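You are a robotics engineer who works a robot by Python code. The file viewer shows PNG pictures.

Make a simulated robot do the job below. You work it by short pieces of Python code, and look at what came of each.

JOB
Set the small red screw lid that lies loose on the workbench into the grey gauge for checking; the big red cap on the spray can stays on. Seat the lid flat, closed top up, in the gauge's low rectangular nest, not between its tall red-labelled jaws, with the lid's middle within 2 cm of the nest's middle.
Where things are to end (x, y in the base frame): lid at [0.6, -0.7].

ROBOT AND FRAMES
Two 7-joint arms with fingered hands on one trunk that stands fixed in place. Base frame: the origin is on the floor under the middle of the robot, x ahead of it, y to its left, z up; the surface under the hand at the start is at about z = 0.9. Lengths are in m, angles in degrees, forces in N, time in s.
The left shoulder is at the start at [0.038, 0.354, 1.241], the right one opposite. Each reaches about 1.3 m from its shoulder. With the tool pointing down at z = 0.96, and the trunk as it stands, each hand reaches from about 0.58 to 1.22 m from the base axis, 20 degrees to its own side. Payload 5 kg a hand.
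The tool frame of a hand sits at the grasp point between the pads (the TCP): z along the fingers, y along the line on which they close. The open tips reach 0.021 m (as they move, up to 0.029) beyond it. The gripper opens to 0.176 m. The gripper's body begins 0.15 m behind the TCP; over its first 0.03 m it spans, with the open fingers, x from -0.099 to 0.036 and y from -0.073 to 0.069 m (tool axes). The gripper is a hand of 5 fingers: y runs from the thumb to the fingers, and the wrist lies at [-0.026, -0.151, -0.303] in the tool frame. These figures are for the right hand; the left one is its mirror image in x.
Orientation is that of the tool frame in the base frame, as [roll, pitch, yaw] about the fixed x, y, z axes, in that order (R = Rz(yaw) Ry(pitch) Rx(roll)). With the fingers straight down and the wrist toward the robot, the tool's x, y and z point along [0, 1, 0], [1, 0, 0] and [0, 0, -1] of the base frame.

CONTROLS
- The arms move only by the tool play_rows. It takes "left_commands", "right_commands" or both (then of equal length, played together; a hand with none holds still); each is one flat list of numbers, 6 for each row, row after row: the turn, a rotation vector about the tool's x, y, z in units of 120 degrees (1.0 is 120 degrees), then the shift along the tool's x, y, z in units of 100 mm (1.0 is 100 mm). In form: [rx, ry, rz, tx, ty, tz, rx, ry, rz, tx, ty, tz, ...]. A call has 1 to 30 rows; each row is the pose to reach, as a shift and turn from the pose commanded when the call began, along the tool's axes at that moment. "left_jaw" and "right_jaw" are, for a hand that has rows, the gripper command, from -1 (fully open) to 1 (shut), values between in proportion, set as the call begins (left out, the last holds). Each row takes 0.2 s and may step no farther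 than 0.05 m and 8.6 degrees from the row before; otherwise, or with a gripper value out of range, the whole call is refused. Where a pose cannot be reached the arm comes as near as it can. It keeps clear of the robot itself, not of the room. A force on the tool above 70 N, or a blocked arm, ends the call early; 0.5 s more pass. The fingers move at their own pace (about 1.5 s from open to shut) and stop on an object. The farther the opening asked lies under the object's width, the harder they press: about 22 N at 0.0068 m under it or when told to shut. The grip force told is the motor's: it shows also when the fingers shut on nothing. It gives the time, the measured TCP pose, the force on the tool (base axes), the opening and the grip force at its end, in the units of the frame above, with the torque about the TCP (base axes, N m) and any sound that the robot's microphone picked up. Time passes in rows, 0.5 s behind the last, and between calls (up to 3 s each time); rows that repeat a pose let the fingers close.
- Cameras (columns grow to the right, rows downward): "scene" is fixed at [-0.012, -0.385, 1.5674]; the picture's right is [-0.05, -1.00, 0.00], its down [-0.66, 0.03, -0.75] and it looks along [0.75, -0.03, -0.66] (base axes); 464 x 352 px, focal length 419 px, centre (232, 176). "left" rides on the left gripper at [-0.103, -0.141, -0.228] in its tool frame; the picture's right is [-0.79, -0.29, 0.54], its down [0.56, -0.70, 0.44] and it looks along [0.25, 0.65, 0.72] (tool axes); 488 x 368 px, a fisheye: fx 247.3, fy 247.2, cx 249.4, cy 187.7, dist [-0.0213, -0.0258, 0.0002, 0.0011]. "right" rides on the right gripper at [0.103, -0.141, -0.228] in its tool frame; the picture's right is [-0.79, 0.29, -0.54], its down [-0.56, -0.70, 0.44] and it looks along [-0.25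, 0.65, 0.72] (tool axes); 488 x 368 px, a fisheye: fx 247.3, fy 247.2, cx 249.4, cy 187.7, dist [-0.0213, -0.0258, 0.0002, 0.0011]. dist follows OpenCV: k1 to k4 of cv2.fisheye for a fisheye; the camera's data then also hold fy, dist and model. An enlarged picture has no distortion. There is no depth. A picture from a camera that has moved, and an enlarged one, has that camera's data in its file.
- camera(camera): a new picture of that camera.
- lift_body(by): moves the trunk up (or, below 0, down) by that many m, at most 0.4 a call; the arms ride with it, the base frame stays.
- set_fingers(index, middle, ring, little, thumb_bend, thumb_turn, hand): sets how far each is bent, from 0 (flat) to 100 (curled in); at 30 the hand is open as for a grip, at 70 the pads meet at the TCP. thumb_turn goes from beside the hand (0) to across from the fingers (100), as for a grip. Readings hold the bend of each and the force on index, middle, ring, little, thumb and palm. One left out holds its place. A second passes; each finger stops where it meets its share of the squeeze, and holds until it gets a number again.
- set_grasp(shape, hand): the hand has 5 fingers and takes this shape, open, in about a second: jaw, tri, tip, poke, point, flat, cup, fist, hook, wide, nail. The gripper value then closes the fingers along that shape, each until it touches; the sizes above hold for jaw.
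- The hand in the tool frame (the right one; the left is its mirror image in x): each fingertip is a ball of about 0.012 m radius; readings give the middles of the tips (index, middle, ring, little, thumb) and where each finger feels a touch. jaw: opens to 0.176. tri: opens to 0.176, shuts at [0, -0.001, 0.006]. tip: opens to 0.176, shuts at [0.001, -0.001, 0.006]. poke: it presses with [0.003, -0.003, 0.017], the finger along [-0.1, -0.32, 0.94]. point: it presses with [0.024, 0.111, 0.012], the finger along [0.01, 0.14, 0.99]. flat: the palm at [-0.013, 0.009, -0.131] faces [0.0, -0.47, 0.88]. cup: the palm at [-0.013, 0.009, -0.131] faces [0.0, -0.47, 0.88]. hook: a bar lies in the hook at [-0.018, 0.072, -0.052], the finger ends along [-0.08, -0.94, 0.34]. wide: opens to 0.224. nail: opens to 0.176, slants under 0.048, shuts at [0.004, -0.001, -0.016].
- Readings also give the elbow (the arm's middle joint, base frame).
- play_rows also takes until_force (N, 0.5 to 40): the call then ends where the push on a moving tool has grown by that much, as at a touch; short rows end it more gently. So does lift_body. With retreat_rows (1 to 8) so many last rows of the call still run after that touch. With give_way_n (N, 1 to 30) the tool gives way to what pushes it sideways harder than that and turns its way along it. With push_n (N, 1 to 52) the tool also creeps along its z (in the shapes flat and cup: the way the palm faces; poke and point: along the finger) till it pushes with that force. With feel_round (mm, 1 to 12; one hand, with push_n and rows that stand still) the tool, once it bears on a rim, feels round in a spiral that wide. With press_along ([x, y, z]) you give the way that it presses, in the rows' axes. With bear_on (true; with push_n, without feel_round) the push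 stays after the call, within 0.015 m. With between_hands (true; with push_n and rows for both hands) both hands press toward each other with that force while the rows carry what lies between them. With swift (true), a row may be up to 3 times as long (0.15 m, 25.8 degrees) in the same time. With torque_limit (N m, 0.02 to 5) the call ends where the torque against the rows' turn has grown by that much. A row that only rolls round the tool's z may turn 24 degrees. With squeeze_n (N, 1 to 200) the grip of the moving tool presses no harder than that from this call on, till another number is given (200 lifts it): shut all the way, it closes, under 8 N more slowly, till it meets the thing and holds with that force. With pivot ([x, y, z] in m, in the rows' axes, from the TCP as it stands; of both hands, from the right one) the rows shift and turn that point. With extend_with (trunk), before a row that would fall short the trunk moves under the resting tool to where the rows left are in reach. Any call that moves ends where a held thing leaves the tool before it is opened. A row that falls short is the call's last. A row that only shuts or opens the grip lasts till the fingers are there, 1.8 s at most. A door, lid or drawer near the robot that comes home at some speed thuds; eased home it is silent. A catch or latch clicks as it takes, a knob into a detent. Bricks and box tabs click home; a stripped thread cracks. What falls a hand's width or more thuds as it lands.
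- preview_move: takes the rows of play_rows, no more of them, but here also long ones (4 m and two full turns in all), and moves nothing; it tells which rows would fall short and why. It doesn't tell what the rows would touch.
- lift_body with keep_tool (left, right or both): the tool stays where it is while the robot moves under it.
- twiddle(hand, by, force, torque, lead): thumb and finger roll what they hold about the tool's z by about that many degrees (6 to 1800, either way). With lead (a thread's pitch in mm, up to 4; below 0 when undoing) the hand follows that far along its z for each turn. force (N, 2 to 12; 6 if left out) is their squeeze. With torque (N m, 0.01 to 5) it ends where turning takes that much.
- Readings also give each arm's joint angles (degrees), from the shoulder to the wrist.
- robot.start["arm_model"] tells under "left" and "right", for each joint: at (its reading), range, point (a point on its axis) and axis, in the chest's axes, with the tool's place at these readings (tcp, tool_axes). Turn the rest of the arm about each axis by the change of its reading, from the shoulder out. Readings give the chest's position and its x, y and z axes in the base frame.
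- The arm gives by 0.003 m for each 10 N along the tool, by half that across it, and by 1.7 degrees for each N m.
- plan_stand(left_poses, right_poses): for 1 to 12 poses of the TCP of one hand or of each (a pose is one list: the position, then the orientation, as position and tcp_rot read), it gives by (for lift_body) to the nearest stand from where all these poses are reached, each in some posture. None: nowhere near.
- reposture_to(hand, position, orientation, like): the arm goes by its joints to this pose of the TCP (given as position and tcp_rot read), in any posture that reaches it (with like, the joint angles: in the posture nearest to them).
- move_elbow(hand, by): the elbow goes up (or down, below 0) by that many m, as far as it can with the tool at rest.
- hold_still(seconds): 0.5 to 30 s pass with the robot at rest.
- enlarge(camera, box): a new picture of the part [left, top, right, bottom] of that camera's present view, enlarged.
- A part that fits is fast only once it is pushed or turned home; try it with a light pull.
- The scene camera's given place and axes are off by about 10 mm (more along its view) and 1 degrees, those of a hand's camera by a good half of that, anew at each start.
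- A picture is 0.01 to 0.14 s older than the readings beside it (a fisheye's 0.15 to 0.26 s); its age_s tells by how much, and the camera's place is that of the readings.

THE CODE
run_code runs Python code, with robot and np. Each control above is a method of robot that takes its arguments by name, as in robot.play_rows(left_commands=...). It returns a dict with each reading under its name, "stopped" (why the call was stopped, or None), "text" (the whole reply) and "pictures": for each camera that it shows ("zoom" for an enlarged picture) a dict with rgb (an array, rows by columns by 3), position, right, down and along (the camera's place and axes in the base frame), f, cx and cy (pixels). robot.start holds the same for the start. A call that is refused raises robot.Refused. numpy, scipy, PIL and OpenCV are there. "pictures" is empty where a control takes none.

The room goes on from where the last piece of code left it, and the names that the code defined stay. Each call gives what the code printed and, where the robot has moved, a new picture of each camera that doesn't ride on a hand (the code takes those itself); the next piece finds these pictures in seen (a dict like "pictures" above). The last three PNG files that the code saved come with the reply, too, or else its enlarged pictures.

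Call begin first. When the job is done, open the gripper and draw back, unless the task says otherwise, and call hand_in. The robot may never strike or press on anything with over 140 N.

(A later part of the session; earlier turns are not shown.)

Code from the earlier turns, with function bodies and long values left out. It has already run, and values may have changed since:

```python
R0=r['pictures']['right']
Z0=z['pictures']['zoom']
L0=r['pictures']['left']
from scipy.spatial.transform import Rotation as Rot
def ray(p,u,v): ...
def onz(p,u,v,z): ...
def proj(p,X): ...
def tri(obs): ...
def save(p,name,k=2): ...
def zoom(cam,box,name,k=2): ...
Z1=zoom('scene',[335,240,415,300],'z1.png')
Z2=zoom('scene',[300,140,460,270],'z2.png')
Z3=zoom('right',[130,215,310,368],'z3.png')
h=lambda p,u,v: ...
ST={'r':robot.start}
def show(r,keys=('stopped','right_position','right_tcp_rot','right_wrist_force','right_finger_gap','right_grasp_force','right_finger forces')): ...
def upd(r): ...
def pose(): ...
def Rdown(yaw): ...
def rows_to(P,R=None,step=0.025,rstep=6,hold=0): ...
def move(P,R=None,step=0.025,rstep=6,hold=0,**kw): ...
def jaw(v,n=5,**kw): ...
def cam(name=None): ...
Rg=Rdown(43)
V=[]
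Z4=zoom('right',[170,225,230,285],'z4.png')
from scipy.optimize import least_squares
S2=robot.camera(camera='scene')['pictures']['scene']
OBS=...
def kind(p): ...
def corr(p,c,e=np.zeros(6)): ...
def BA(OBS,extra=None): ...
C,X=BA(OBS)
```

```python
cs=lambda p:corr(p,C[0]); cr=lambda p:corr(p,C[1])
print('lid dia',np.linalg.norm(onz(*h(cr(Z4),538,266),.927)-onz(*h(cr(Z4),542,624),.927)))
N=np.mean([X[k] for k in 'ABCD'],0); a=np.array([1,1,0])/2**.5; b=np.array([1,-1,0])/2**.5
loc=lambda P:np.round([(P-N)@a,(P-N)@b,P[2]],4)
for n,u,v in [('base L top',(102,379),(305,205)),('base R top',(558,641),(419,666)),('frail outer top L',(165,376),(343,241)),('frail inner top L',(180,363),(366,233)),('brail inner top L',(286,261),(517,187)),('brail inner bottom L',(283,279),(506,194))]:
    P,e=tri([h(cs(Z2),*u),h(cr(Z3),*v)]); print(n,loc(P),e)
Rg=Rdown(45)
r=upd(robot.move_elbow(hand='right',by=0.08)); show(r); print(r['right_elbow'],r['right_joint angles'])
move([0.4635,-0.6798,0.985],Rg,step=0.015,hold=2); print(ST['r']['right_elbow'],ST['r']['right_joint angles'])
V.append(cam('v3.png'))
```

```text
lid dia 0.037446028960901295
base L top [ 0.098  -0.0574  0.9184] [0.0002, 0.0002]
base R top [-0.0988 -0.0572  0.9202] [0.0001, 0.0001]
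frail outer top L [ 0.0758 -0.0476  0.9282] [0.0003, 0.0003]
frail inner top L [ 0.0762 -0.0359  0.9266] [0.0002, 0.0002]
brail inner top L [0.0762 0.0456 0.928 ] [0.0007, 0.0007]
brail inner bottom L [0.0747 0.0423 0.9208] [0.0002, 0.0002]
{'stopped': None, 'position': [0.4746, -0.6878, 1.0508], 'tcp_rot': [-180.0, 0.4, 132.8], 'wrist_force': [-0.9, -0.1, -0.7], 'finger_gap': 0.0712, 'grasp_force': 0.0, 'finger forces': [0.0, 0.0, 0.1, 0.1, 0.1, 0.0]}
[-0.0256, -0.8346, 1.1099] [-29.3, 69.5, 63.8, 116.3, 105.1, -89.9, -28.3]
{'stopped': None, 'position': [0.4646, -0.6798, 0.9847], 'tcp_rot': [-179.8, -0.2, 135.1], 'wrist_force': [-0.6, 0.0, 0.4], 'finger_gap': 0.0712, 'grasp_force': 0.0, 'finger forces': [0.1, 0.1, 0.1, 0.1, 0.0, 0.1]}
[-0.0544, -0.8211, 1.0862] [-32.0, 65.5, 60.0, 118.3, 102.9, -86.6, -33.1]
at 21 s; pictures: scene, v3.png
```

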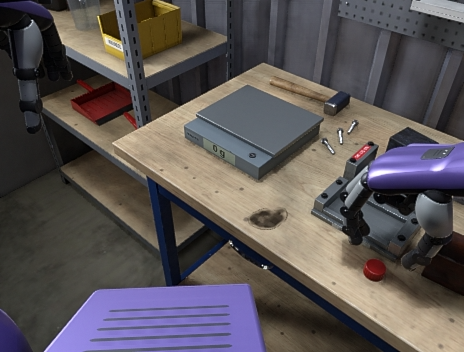

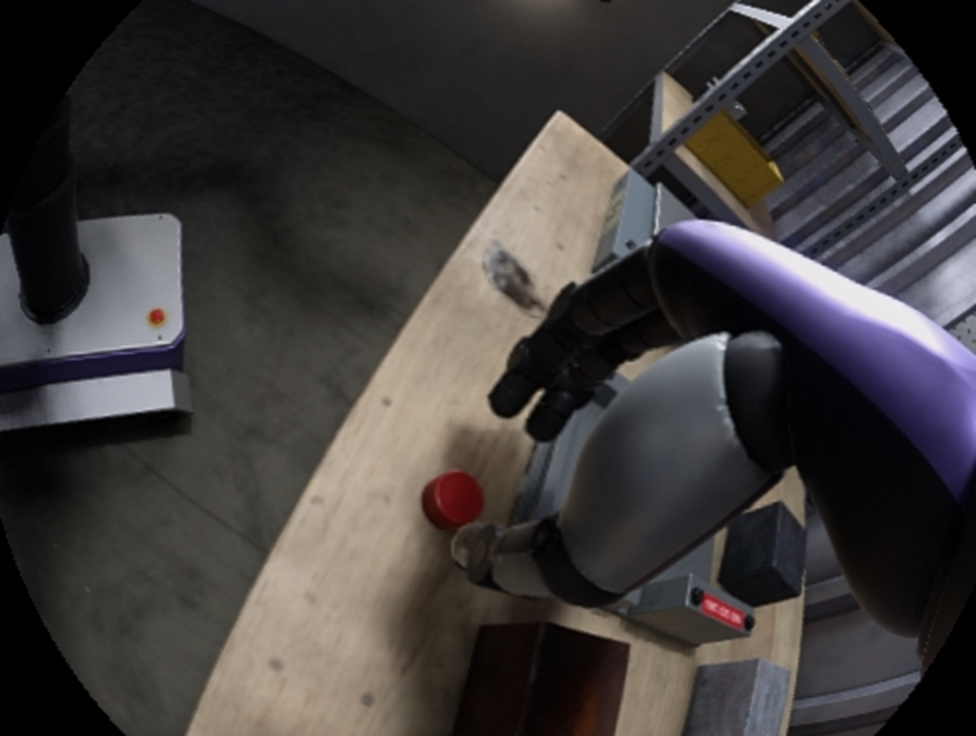

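```python
Z5=zoom('right',[195,215,265,285],'z5.png')
print('brown',tri([h(cs(Z2),822,473),h(cr(Z3),680,691)]),tri([h(cs(Z2),757,598),h(cr(Z3),540,829),h(cr(V[2]),470,620),h(cr(V[3]),546,622)]),tri([h(cr(Z3),462,795),h(cr(V[2]),427,620),h(cr(V[3]),481,626)]))
print('pred lid',proj(cr(Z5),X['lid'])*2+.5)
p,R=pose()
for t in ST['r']['right_fingertips']: print(proj(cr(V[3]),p+R.apply(t))*2+.5)
```

```text
brown (array([ 0.512 , -0.8157,  0.9789]), [0.0005, 0.0005]) (array([ 0.4572, -0.7716,  0.9771]), [0.0019, 0.0012, 0.0026, 0.0012]) (array([ 0.4548, -0.7709,  0.9086]), [0.0006, 0.0014, 0.001])
pred lid [492.35059745 417.34295877]
[502.21169744 401.10464061]
[538.83161097 426.13877591]
[685.74698085 474.72251932]
[727.57372546 488.61982405]
[473.8886913  545.98637943]
at 21 s; pictures: z5.png
```

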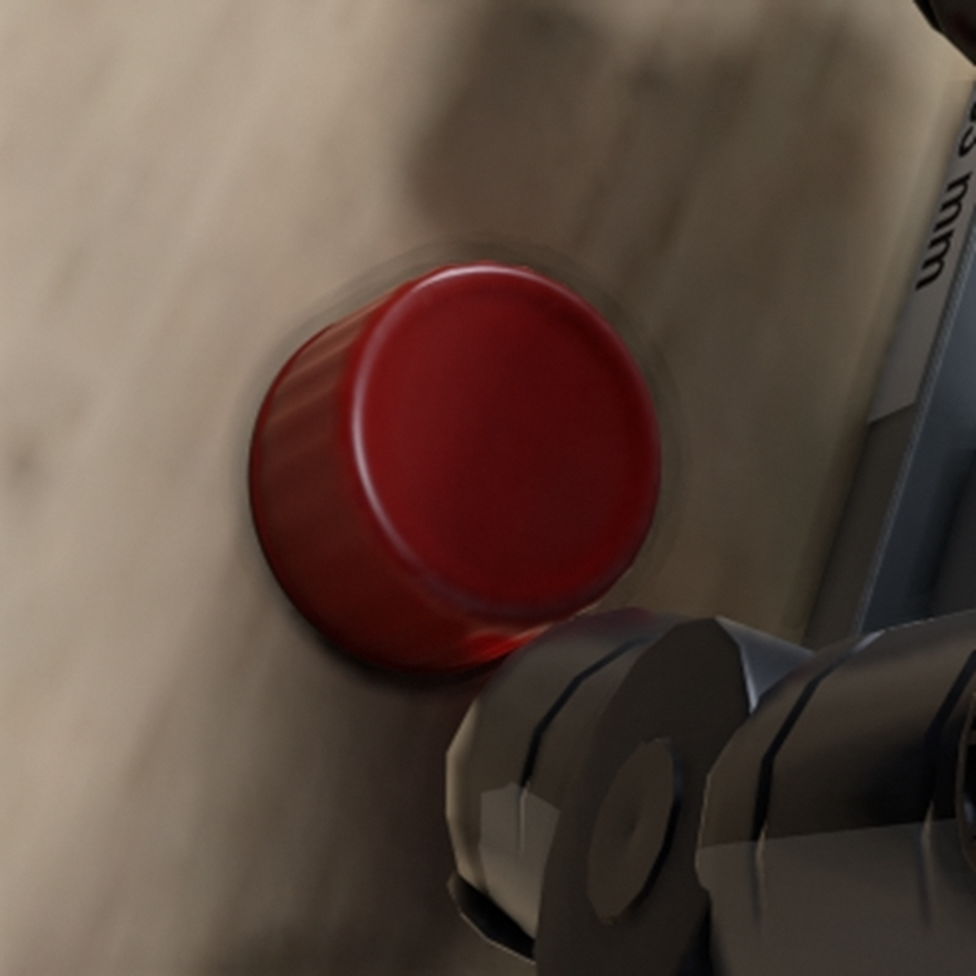

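```python
Lp=onz(*h(cr(Z5),500,442),0.928); print(Lp)
G=np.array([0.4630,-0.6812,0])+a*0.002
move([G[0],G[1],0.955],Rg,step=0.01,hold=1,until_force=4)
move([G[0],G[1],0.921],Rg,step=0.003,until_force=2.5)
print(ST['r']['text'])
V.append(cam('v4.png')); Z6=zoom('scene',[330,215,430,300],'z6.png')
```

```text
[ 0.46353968 -0.68238807  0.928     ]
{'stopped': None, 'position': [0.4627, -0.6801, 0.9553], 'tcp_rot': [-179.8, 0.2, 135.2], 'wrist_force': [-0.7, -0.4, 0.2], 'finger_gap': 0.0712, 'grasp_force': 0.1, 'finger forces': [0.0, 0.0, 0.0, 0.1, 0.1, 0.0]}
{'stopped': "stopped in row 12 (right hand): the force on the tool changed by as much as was asked; the commanded pose now lies on the row's line, as far along as the tool got", 'position': [0.4664, -0.6785, 0.9212], 'tcp_rot': [179.9, -0.2, 135.0], 'wrist_force': [-0.2, -0.2, 3.1], 'finger_gap': 0.0712, 'grasp_force': 0.0, 'finger forces': [0.0, 0.1, 0.0, 0.0, 3.0, 0.0]}
time_s: 26.5
left_position: [0.7631, -0.0429, 1.1348]
left_tcp_rot: [-179.9, 0.1, 90.1]
left_wrist_force: [0.1, 0.0, -0.5]
left_wrist_torque: [-0.03, 0.02, 0.0]
left_finger_gap: 0.1757
left_grasp_force: 0.1
left_shape: jaw
left_bend: [30.0, 30.0, 30.0, 30.0, 30.0, 97.0]
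left_finger forces: [0.0, 0.0, 0.0, 0.1, 0.1, 0.0]
left_fingertips: [[-0.0108, 0.0996, 0.0055], [0.0196, 0.1002, 0.0071], [0.0484, 0.1014, 0.0004], [0.0752, 0.0983, -0.0315], [0.0004, -0.1004, 0.0041]]
left_joint angles: [83.1, 2.9, -52.5, 96.0, 37.8, -116.7, 62.6]
left_elbow: [0.5298, 0.3493, 1.173]
right_position: [0.4664, -0.6785, 0.9212]
right_tcp_rot: [179.9, -0.2, 135.0]
right_wrist_force: [-0.2, -0.2, 3.1]
right_wrist_torque: [-0.1, 0.11, -0.03]
right_finger_gap: 0.0712
right_grasp_force: 0.0
right_shape: tri
right_bend: [54.0, 54.0, 95.0, 96.0, 54.0, 100.0]
right_finger forces: [0.0, 0.1, 0.0, 0.0, 3.0, 0.0]
right_fingertips: [[0.0154, 0.0465, 0.0065], [-0.0152, 0.0471, 0.0071], [-0.044, -0.013, -0.0972], [-0.0641, -0.0143, -0.1081], [0.0001, -0.0493, 0.0054]]
right_touch: [-, -, -, -, [0.0065, -0.0552, 0.0212]]
right_joint angles: [-34.2, 62.3, 55.0, 118.5, 99.5, -81.3, -37.1]
right_elbow: [-0.0733, -0.8113, 1.0705]
right joints allow a turn about the tool's z of: [170.0, -160.0]
trunk travel left (down, up): [-0.403, 0.398]
chest position: [0.0356, -0.0008, 1.2444]
chest axes: [[0.9966, 0.0, -0.0828], [0.0, 1.0, 0.0001], [0.0828, -0.0001, 0.9966]]
stopped in row 12 (right hand): the force on the tool changed by as much as was asked; the commanded pose now lies on the row's line, as far along as the tool got
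at 26 s; pictures: scene, v4.png, z6.png
```

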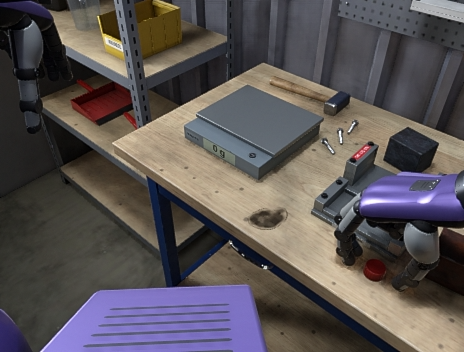

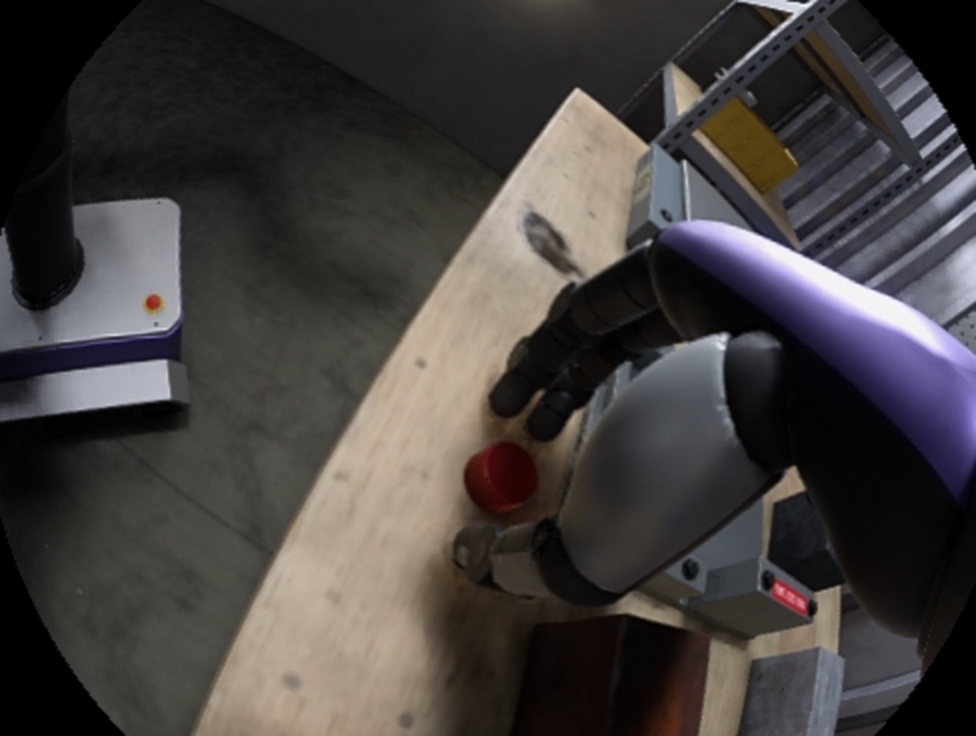

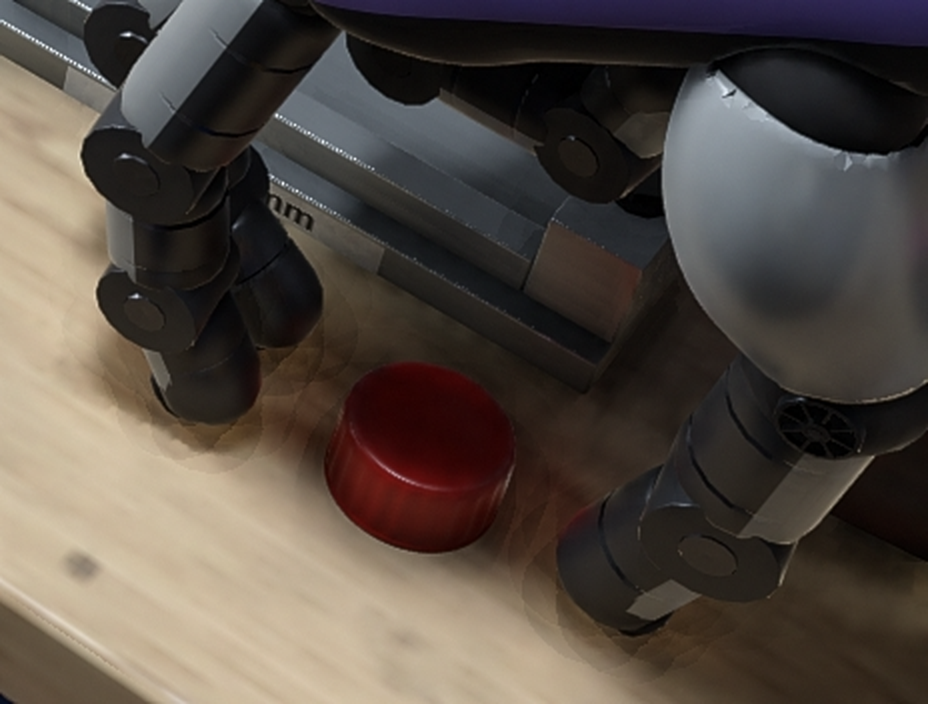

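```python
p,R=pose()
move(p+[0,0,0.0025],R,hold=2)
Z7=zoom('right',[215,180,315,300],'z7.png')
OBS['lid'].append(h(Z5,500,442)); OBS['spot']+= [h(V[3],386,401),h(V[4],421,363),h(Z6,81,566)]
OBS['corner']+=[h(V[3],560,111),h(V[4],578,88)]
C,X=BA(OBS,extra=lambda X,C:[(X['spot'][2]-0.900)/.0007])
print(np.mean([X[k] for k in 'ABCD'],0))
p,R=pose(); print('lid in tool',R.inv().apply(X['lid']-p))
print(proj(cr(Z7),X['lid'])*2+.5)
for t in ST['r']['right_fingertips']: print(proj(cr(Z7),p+R.apply(t))*2+.5)
```

```text
{'stopped': None, 'position': [0.4659, -0.6781, 0.9233], 'tcp_rot': [179.9, -0.3, 135.1], 'wrist_force': [-0.6, -0.2, 0.4], 'finger_gap': 0.0719, 'grasp_force': 0.1, 'finger forces': [0.0, 0.1, 0.1, 0.0, 0.1, 0.1]}
cost 16.697375522899 188 1.8675270521685003
[[-0.0013 -0.0006 -0.0023  0.004  -0.0006 -0.0066]
 [-0.0061  0.0041  0.0047 -0.0072 -0.0077 -0.0034]
 [ 0.     -0.0016  0.0033  0.0021 -0.0016  0.0045]]
lid [ 0.4643 -0.6798  0.9216]
A [ 0.6397 -0.6146  0.9453]
B [ 0.6818 -0.6564  0.9454]
C [ 0.5153 -0.74    0.9453]
D [ 0.5572 -0.7821  0.9453]
J1 [ 0.715  -0.6895  0.9815]
J3 [ 0.5905 -0.8148  0.9815]
spot [ 0.4451 -0.5972  0.9001]
corner [ 0.9138 -0.1012  0.8998]
btn [ 0.7778 -0.468   0.9514]
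bfo [ 0.6332 -0.5929  0.9392]
bAfi [ 0.6188 -0.6093  0.9387]
bCfi [ 0.5103 -0.719   0.9385]
bCfo [ 0.4943 -0.7349  0.9382]
backcorner [ 1.3752 -0.5586  0.9003]
[ 0.59849185 -0.69827475  0.9453236 ]
lid in tool [-1.98734947e-05 -2.34287455e-03  1.65907426e-03]
[390.80103801 411.86164245]
[384.29203005 135.71137751]
[520.96345838 230.13700668]
[1131.38881766  429.03277469]
[1332.15419173  500.04392086]
[279.85286446 702.58677068]
at 28 s; pictures: scene, z7.png
```

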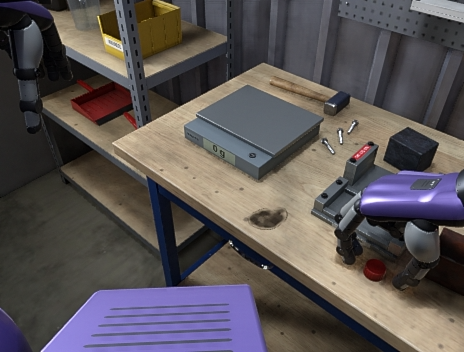

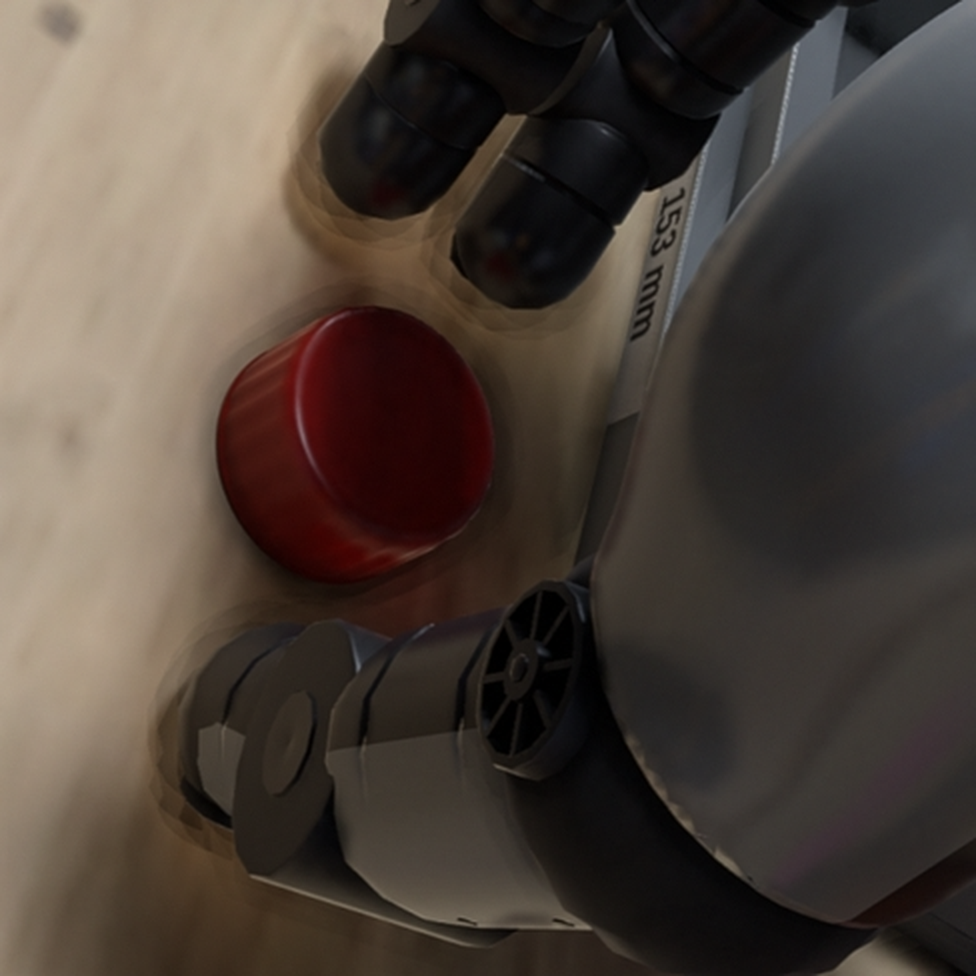

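```python
p,R=pose()
r=upd(robot.play_rows(right_commands=[0,0,0,0,-0.025,0, 0,0,0,0,-0.05,0, 0,0,0,0,-0.05,0])); show(r)
r=jaw(1.0,n=8,squeeze_n=7)
print(r['right_fingertips'],r.get('right_touch'))
Z8=zoom('right',[215,180,315,300],'z8.png'); Z9=zoom('scene',[330,215,430,300],'z9.png')
```

```text
{'stopped': None, 'position': [0.4631, -0.6833, 0.9231], 'tcp_rot': [179.6, -0.3, 135.1], 'wrist_force': [0.0, 0.7, 0.4], 'finger_gap': 0.072, 'grasp_force': 0.0, 'finger forces': [0.1, 0.1, 0.1, 0.0, 0.1, 0.1]}
{'stopped': None, 'position': [0.4629, -0.6833, 0.9231], 'tcp_rot': [179.7, -0.1, 134.9], 'wrist_force': [-0.5, -0.6, 0.4], 'finger_gap': 0.0289, 'grasp_force': 4.8, 'finger forces': [2.9, 2.0, 0.0, 0.1, 5.1, 0.1]}
[[0.0168, 0.0235, 0.0069], [-0.015, 0.0234, 0.0073], [-0.0429, -0.011, -0.1107], [-0.0643, -0.0114, -0.1199], [-0.0003, -0.0327, 0.0048]] [[0.0122, 0.015, 0.0067], [-0.01, 0.0144, 0.0065], None, None, [0.0014, -0.0223, 0.005]]
at 32 s; pictures: scene, z8.png, z9.png
```

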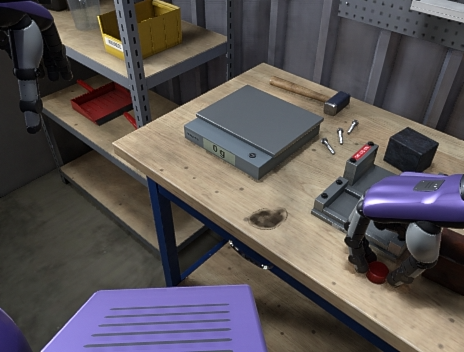

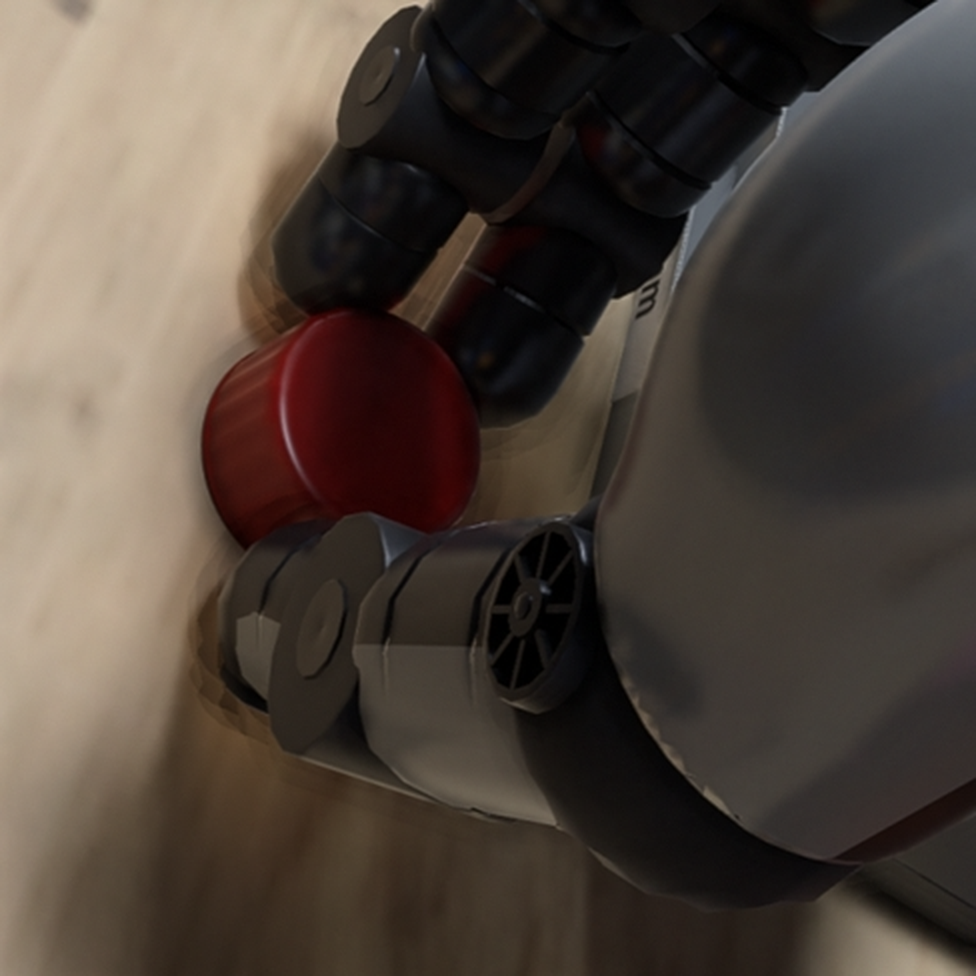

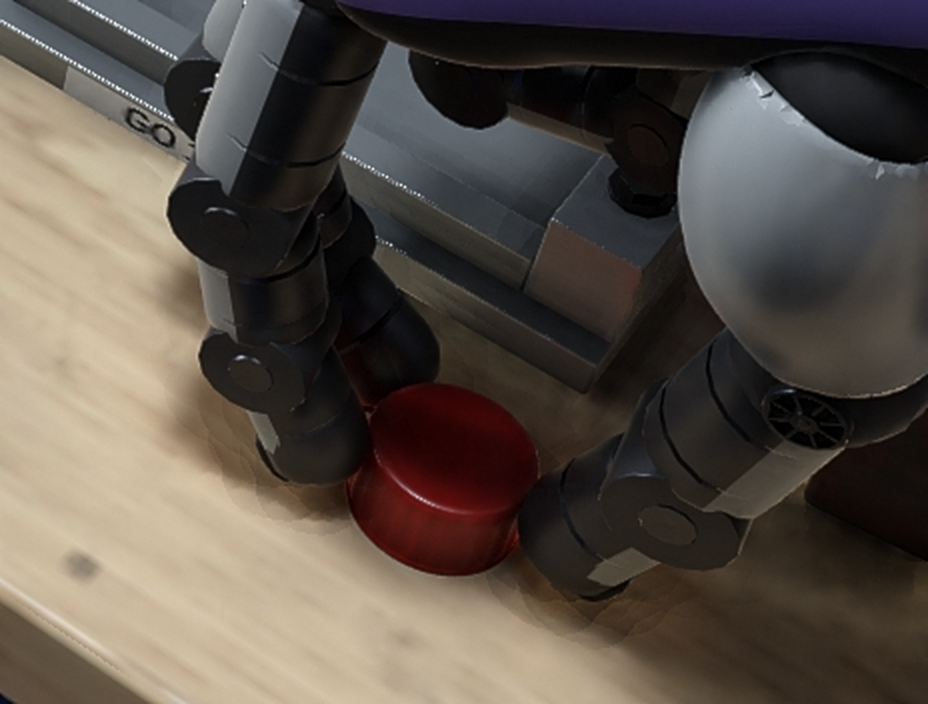

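```python
p,R=pose(); pg=p.copy()
move(p+[0,0,0.02],R,step=0.005)
r=move([p[0],p[1],1.0],Rg,step=0.012,hold=1)
print(r['right_fingertips'],r.get('right_touch'))
Z10=zoom('right',[215,180,315,300],'z10.png')
```

```text
{'stopped': None, 'position': [0.463, -0.6831, 0.944], 'tcp_rot': [179.8, -0.2, 134.9], 'wrist_force': [0.0, 0.7, -0.2], 'finger_gap': 0.0289, 'grasp_force': 4.8, 'finger forces': [2.9, 2.0, 0.0, 0.0, 5.0, 0.1]}
{'stopped': None, 'position': [0.4619, -0.681, 0.9991], 'tcp_rot': [179.7, -0.1, 135.0], 'wrist_force': [0.1, -0.7, -0.6], 'finger_gap': 0.0287, 'grasp_force': 5.1, 'finger forces': [2.9, 2.3, 0.1, 0.0, 4.9, 0.0]}
[[0.0147, 0.0243, 0.0075], [-0.015, 0.0234, 0.0073], [-0.044, -0.0087, -0.1122], [-0.0646, -0.0107, -0.122], [-0.0003, -0.0327, 0.0048]] [[0.0112, 0.0148, 0.0051], [-0.0099, 0.0139, 0.006], None, None, [0.0004, -0.0212, 0.0057]]
at 35 s; pictures: scene, z10.png
```

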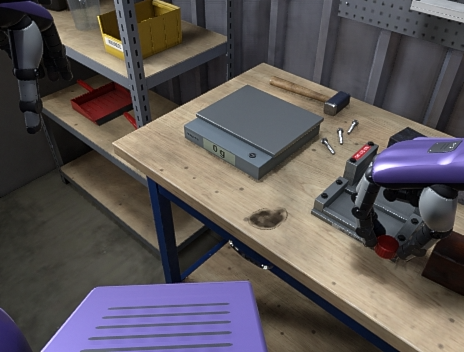

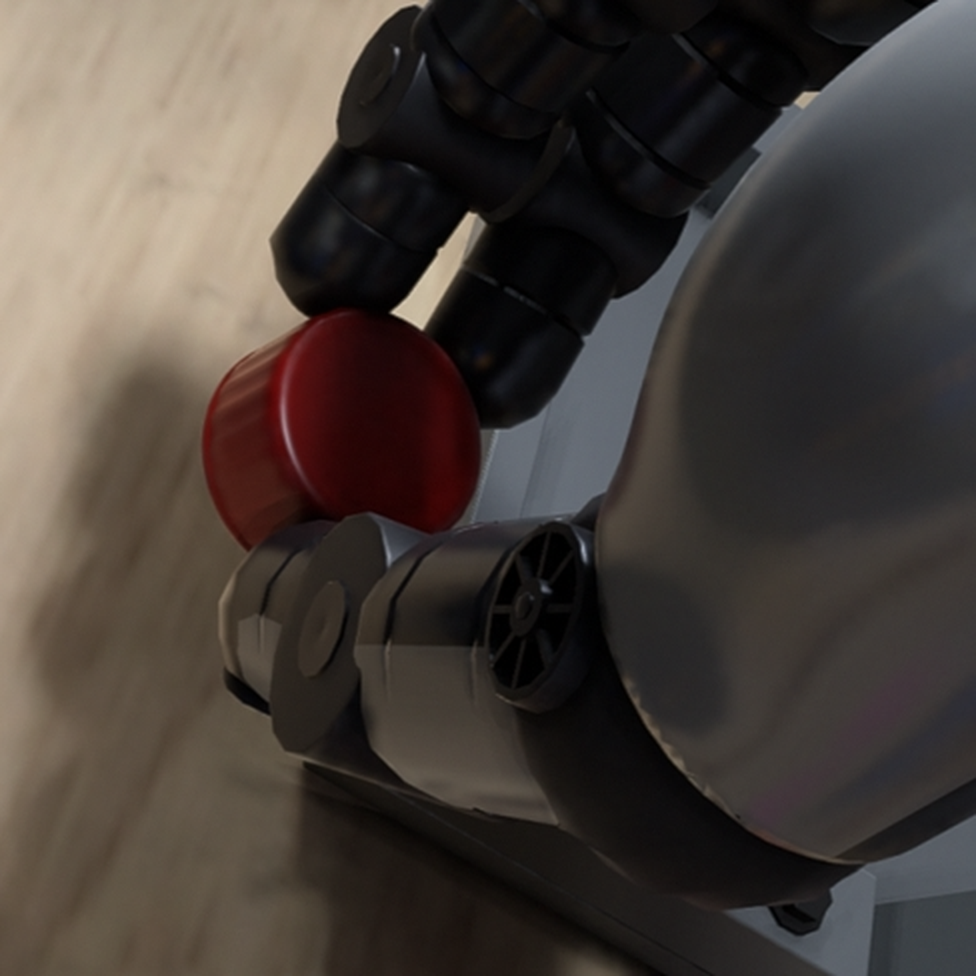

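```python
move([0.47,-0.682,1.02],Rg,step=0.012)
T=np.array([0.602,-0.699])
move([T[0],T[1],1.02],Rg,step=0.015,hold=1)
r=move([T[0],T[1],0.975],Rg,step=0.01,hold=2,until_force=4)
print(r['right_elbow'],r['right_joint angles'])
V.append(cam('v5.png'))
Z11=zoom('right',[185,150,345,310],'z11.png'); Z12=zoom('scene',[300,140,460,270],'z12.png')
```

```text
{'stopped': None, 'position': [0.4707, -0.6841, 1.0222], 'tcp_rot': [-179.9, 0.2, 134.9], 'wrist_force': [0.1, -0.8, 1.1], 'finger_gap': 0.0287, 'grasp_force': 5.1, 'finger forces': [2.9, 2.4, 0.0, 0.0, 4.9, 0.1]}
{'stopped': None, 'position': [0.6006, -0.6984, 1.0177], 'tcp_rot': [-179.9, 0.3, 135.0], 'wrist_force': [-0.4, 0.3, -0.4], 'finger_gap': 0.03, 'grasp_force': 4.9, 'finger forces': [2.9, 2.0, 0.0, 0.0, 4.9, 0.0]}
{'stopped': None, 'position': [0.604, -0.6992, 0.976], 'tcp_rot': [179.8, -0.2, 134.7], 'wrist_force': [-0.7, 0.2, -0.8], 'finger_gap': 0.029, 'grasp_force': 5.3, 'finger forces': [2.7, 2.2, 0.0, 0.0, 4.8, 0.0]}
[0.0402, -0.851, 1.2059] [-29.2, 83.6, 42.9, 102.4, 109.3, -70.0, -38.8]
at 41 s; pictures: scene, v5.png, z11.png, z12.png
```

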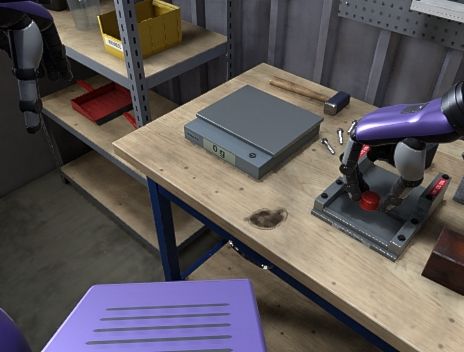

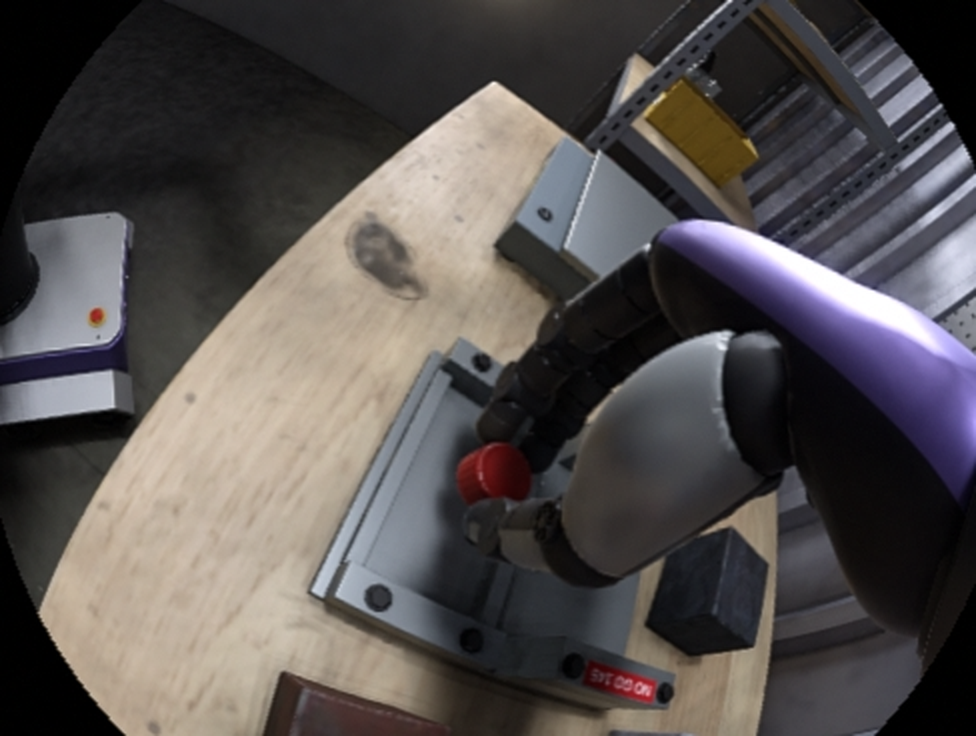

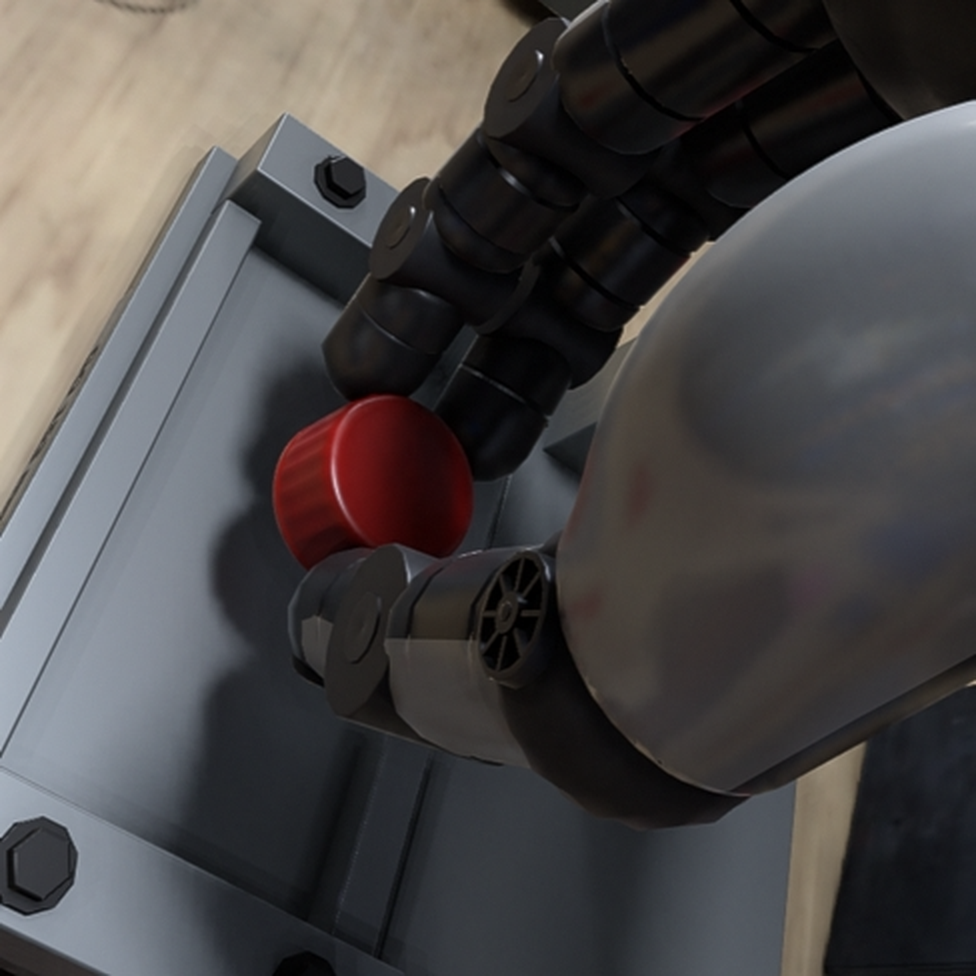

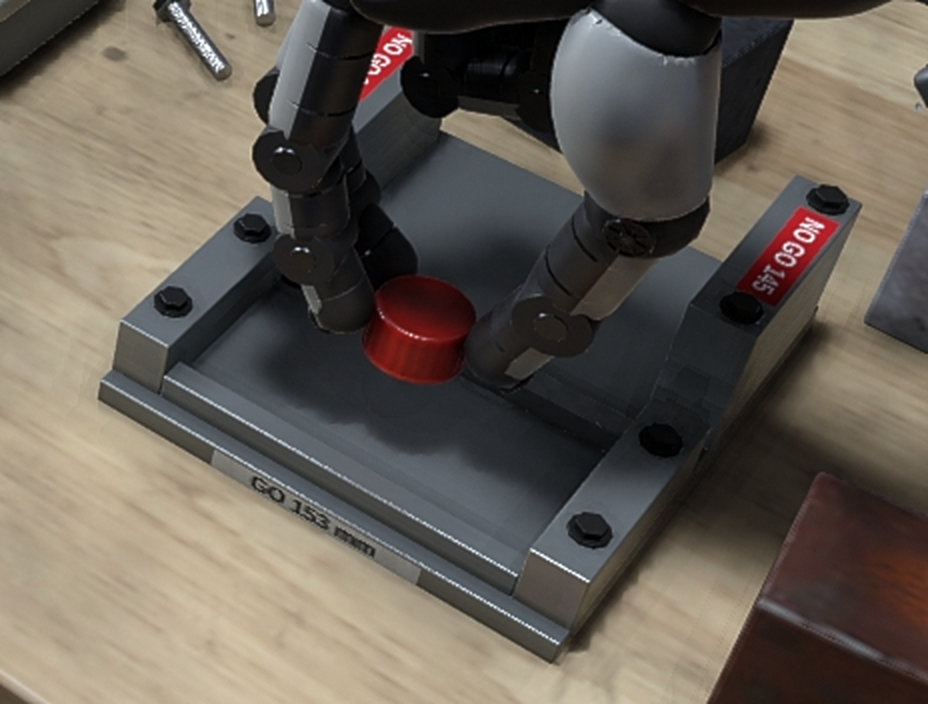

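```python
N=np.mean([X[k] for k in 'ABCD'],0)
for n,q in [('A',h(cr(Z11),344,179)),('C',h(cr(Z11),40,864)),('D',h(cr(V[5]),472,640))]:
    print(n,onz(*q,0.9453).round(4),X[n].round(4))
for n,q in [('front rail inner',(262,222)),('front rail inner',(0,760)),('back rail inner top',(340,900)),('back rail outer top',(385,945))]:
    print(n,loc(onz(*h(cr(Z11),*q),0.921)))
move([T[0]-0.001,T[1],0.948],Rg,step=0.007,hold=1,until_force=3)
p,R=pose()
r=move([p[0],p[1],0.931],R,step=0.0015,until_force=1.8)
print(r['right_fingertips'],r.get('right_touch'))
Z13=zoom('right',[185,150,345,310],'z13.png'); Z14=zoom('scene',[300,140,460,270],'z14.png')
```

```text
A [ 0.642  -0.6165  0.9453] [ 0.6397 -0.6146  0.9453]
C [ 0.5173 -0.7426  0.9453] [ 0.5153 -0.74    0.9453]
D [ 0.5585 -0.7836  0.9453] [ 0.5572 -0.7821  0.9453]
front rail inner [ 0.0801 -0.0363  0.921 ]
front rail inner [-0.0706 -0.0354  0.921 ]
back rail inner top [-0.064   0.0466  0.921 ]
back rail outer top [-0.0678  0.0604  0.921 ]
{'stopped': None, 'position': [0.6002, -0.6972, 0.9482], 'tcp_rot': [-180.0, -0.1, 135.3], 'wrist_force': [-1.1, -0.3, 0.0], 'finger_gap': 0.0289, 'grasp_force': 4.9, 'finger forces': [2.7, 2.4, 0.1, 0.0, 5.0, 0.0]}
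{'stopped': "stopped in row 11 (right hand): the force on the tool changed by as much as was asked; the commanded pose now lies on the row's line, as far along as the tool got", 'position': [0.5999, -0.6992, 0.9344], 'tcp_rot': [-180.0, -0.1, 135.2], 'wrist_force': [0.1, 0.3, 0.6], 'finger_gap': 0.0313, 'grasp_force': 6.0, 'finger forces': [3.4, 2.8, 0.0, 0.0, 6.1, 0.0]}
[[0.0147, 0.0243, 0.0075], [-0.0161, 0.0229, 0.0059], [-0.0443, -0.0079, -0.1129], [-0.0638, -0.01, -0.1217], [0.0005, -0.0331, 0.0053]] [[0.0111, 0.0144, 0.0063], [-0.0107, 0.0137, 0.0047], None, None, [0.0001, -0.022, 0.0044]]
at 45 s; pictures: scene, z13.png, z14.png
```

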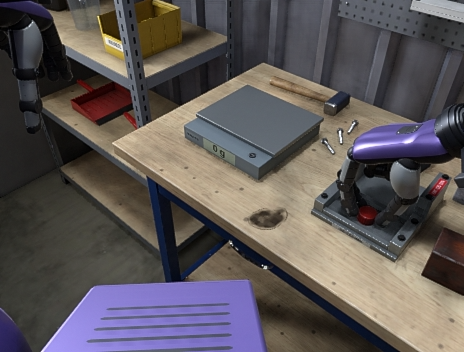

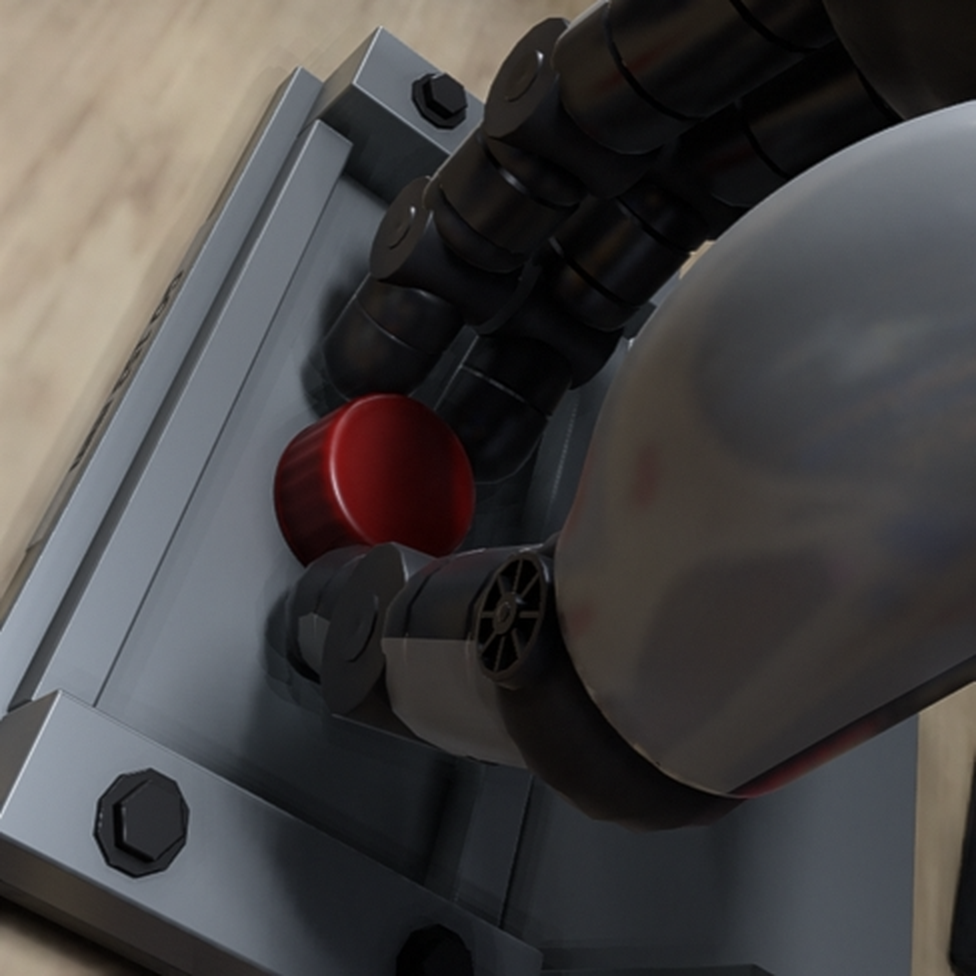

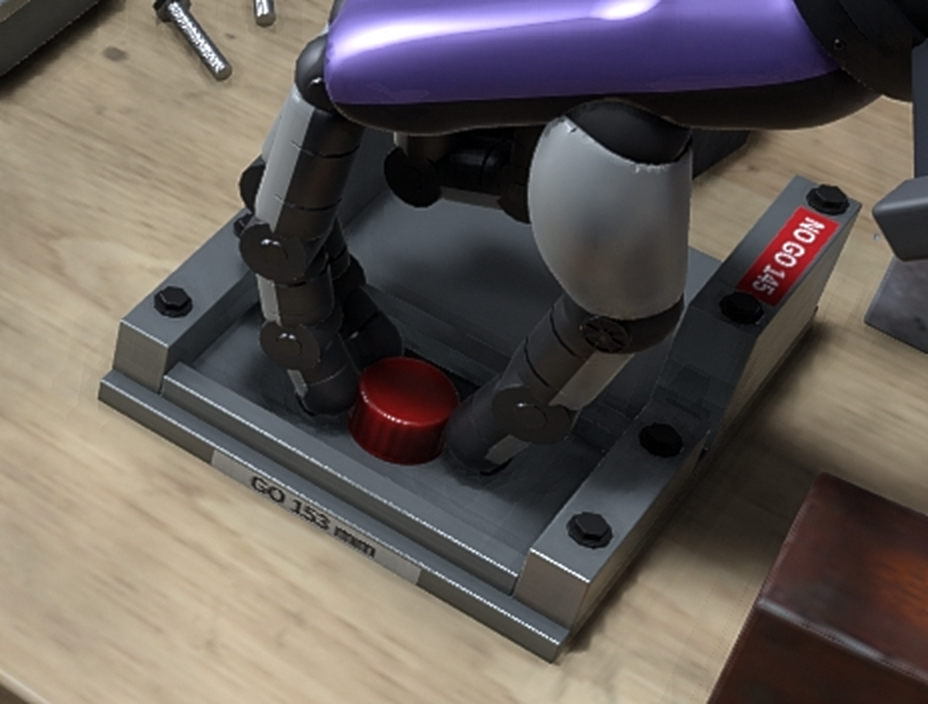

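```python
r=jaw(0.38,n=6); print(r['right_fingertips'],r.get('right_touch'))
Z15=zoom('scene',[300,140,460,270],'z15.png')
p,R=pose()
if max(r['right_finger forces'][:2])<1.0:
    move(p+[0,0,0.03],R,step=0.005)
    move([p[0],p[1],1.06],Rg,step=0.015,hold=1)
    Z16=zoom('scene',[300,140,460,270],'z16.png')
```

```text
{'stopped': None, 'position': [0.5999, -0.6983, 0.9363], 'tcp_rot': [179.9, -0.1, 135.2], 'wrist_force': [-0.7, -0.6, 0.2], 'finger_gap': 0.054, 'grasp_force': 0.0, 'finger forces': [0.0, 0.7, 0.0, 0.0, 0.0, 0.0]}
[[0.0149, 0.0395, 0.0072], [-0.015, 0.0401, 0.0069], [-0.043, -0.013, -0.0968], [-0.064, -0.0144, -0.1087], [0.0001, -0.0405, 0.0044]] [None, [-0.0147, 0.0771, -0.0046], None, None, None]
{'stopped': None, 'position': [0.5987, -0.6988, 0.9659], 'tcp_rot': [179.9, 0.0, 135.2], 'wrist_force': [-0.2, -0.2, -0.8], 'finger_gap': 0.054, 'grasp_force': 0.0, 'finger forces': [0.1, 0.0, 0.1, 0.0, 0.0, 0.1]}
{'stopped': None, 'position': [0.6018, -0.698, 1.059], 'tcp_rot': [-180.0, 0.0, 135.2], 'wrist_force': [0.2, -0.5, -0.5], 'finger_gap': 0.054, 'grasp_force': 0.0, 'finger forces': [0.0, 0.1, 0.0, 0.1, 0.0, 0.1]}
at 51 s; pictures: scene, z15.png, z16.png
```

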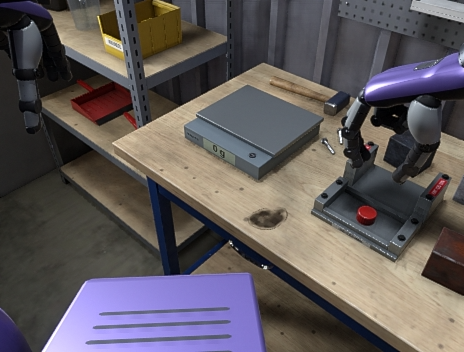

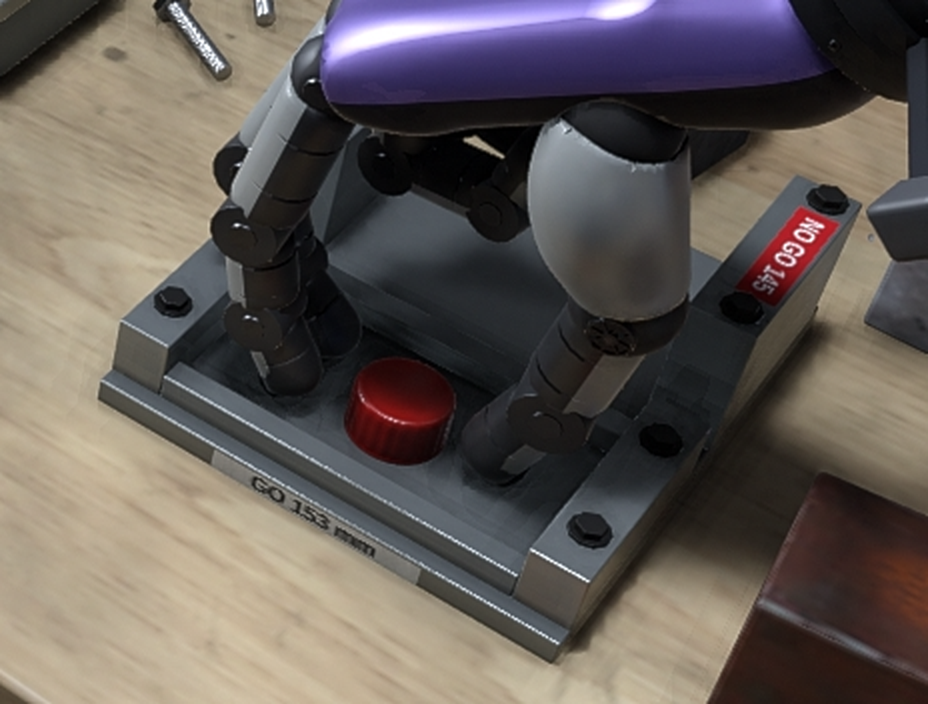

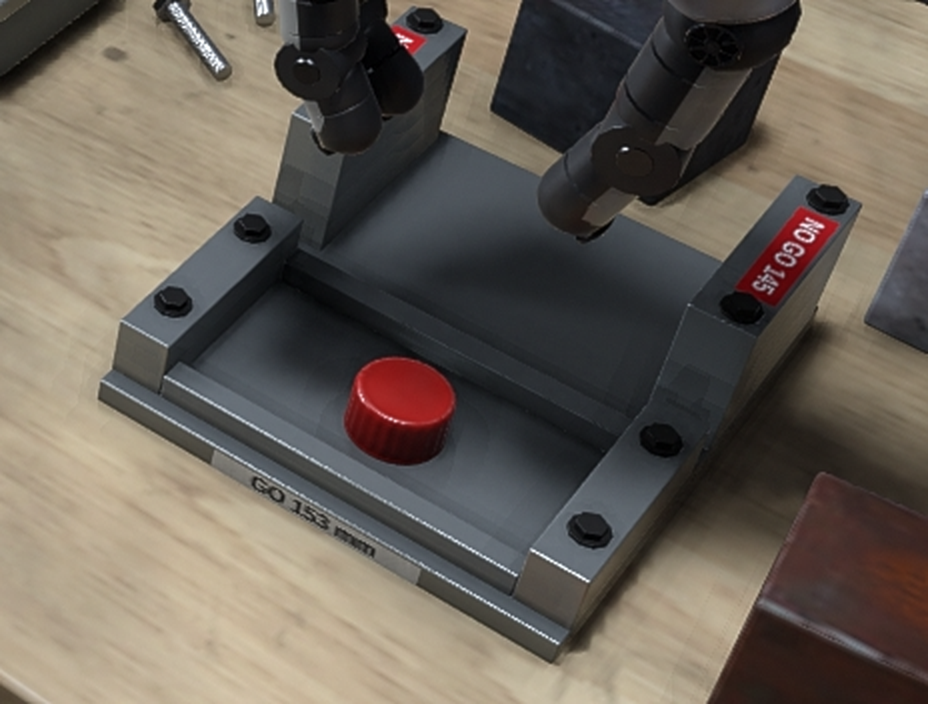

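```python
move([0.60,-0.69,1.14],Rg,step=0.02)
move([0.56,-0.67,1.17],Rdown(0),step=0.02,hold=1)
jaw(-1.0,n=6,squeeze_n=200)
V.append(cam('v6.png'))
q=proj(cr(V[-1]),[0.6,-0.7,0.93]); print(q)
Z17=zoom('right',[int(q[0])-65,int(q[1])-65,int(q[0])+65,int(q[1])+65],'z17.png')
Z18=zoom('scene',[300,140,460,270],'z18.png')
Pl=onz(*h(cs(Z18),404,391),0.9336); print('lid',Pl.round(4),loc(Pl))
```

```text
{'stopped': None, 'position': [0.6, -0.6891, 1.139], 'tcp_rot': [-180.0, 0.0, 135.2], 'wrist_force': [-0.6, -0.5, 0.1], 'finger_gap': 0.054, 'grasp_force': 0.0, 'finger forces': [0.1, 0.1, 0.0, 0.0, 0.0, 0.1]}
{'stopped': None, 'position': [0.5594, -0.672, 1.1717], 'tcp_rot': [179.9, -0.1, 89.5], 'wrist_force': [0.2, 0.3, -0.2], 'finger_gap': 0.054, 'grasp_force': 0.0, 'finger forces': [0.0, 0.0, 0.0, 0.0, 0.1, 0.1]}
{'stopped': None, 'position': [0.559, -0.6721, 1.1718], 'tcp_rot': [-180.0, -0.1, 89.7], 'wrist_force': [-0.1, 0.1, -1.0], 'finger_gap': 0.1686, 'grasp_force': 0.1, 'finger forces': [0.0, 0.1, 0.0, 0.0, 0.1, 0.0]}
[206.55194919 258.72092408]
lid [ 0.5957 -0.6981  0.9336] [-0.0019 -0.0021  0.9336]
at 64 s; pictures: scene, v6.png, z17.png, z18.png
```

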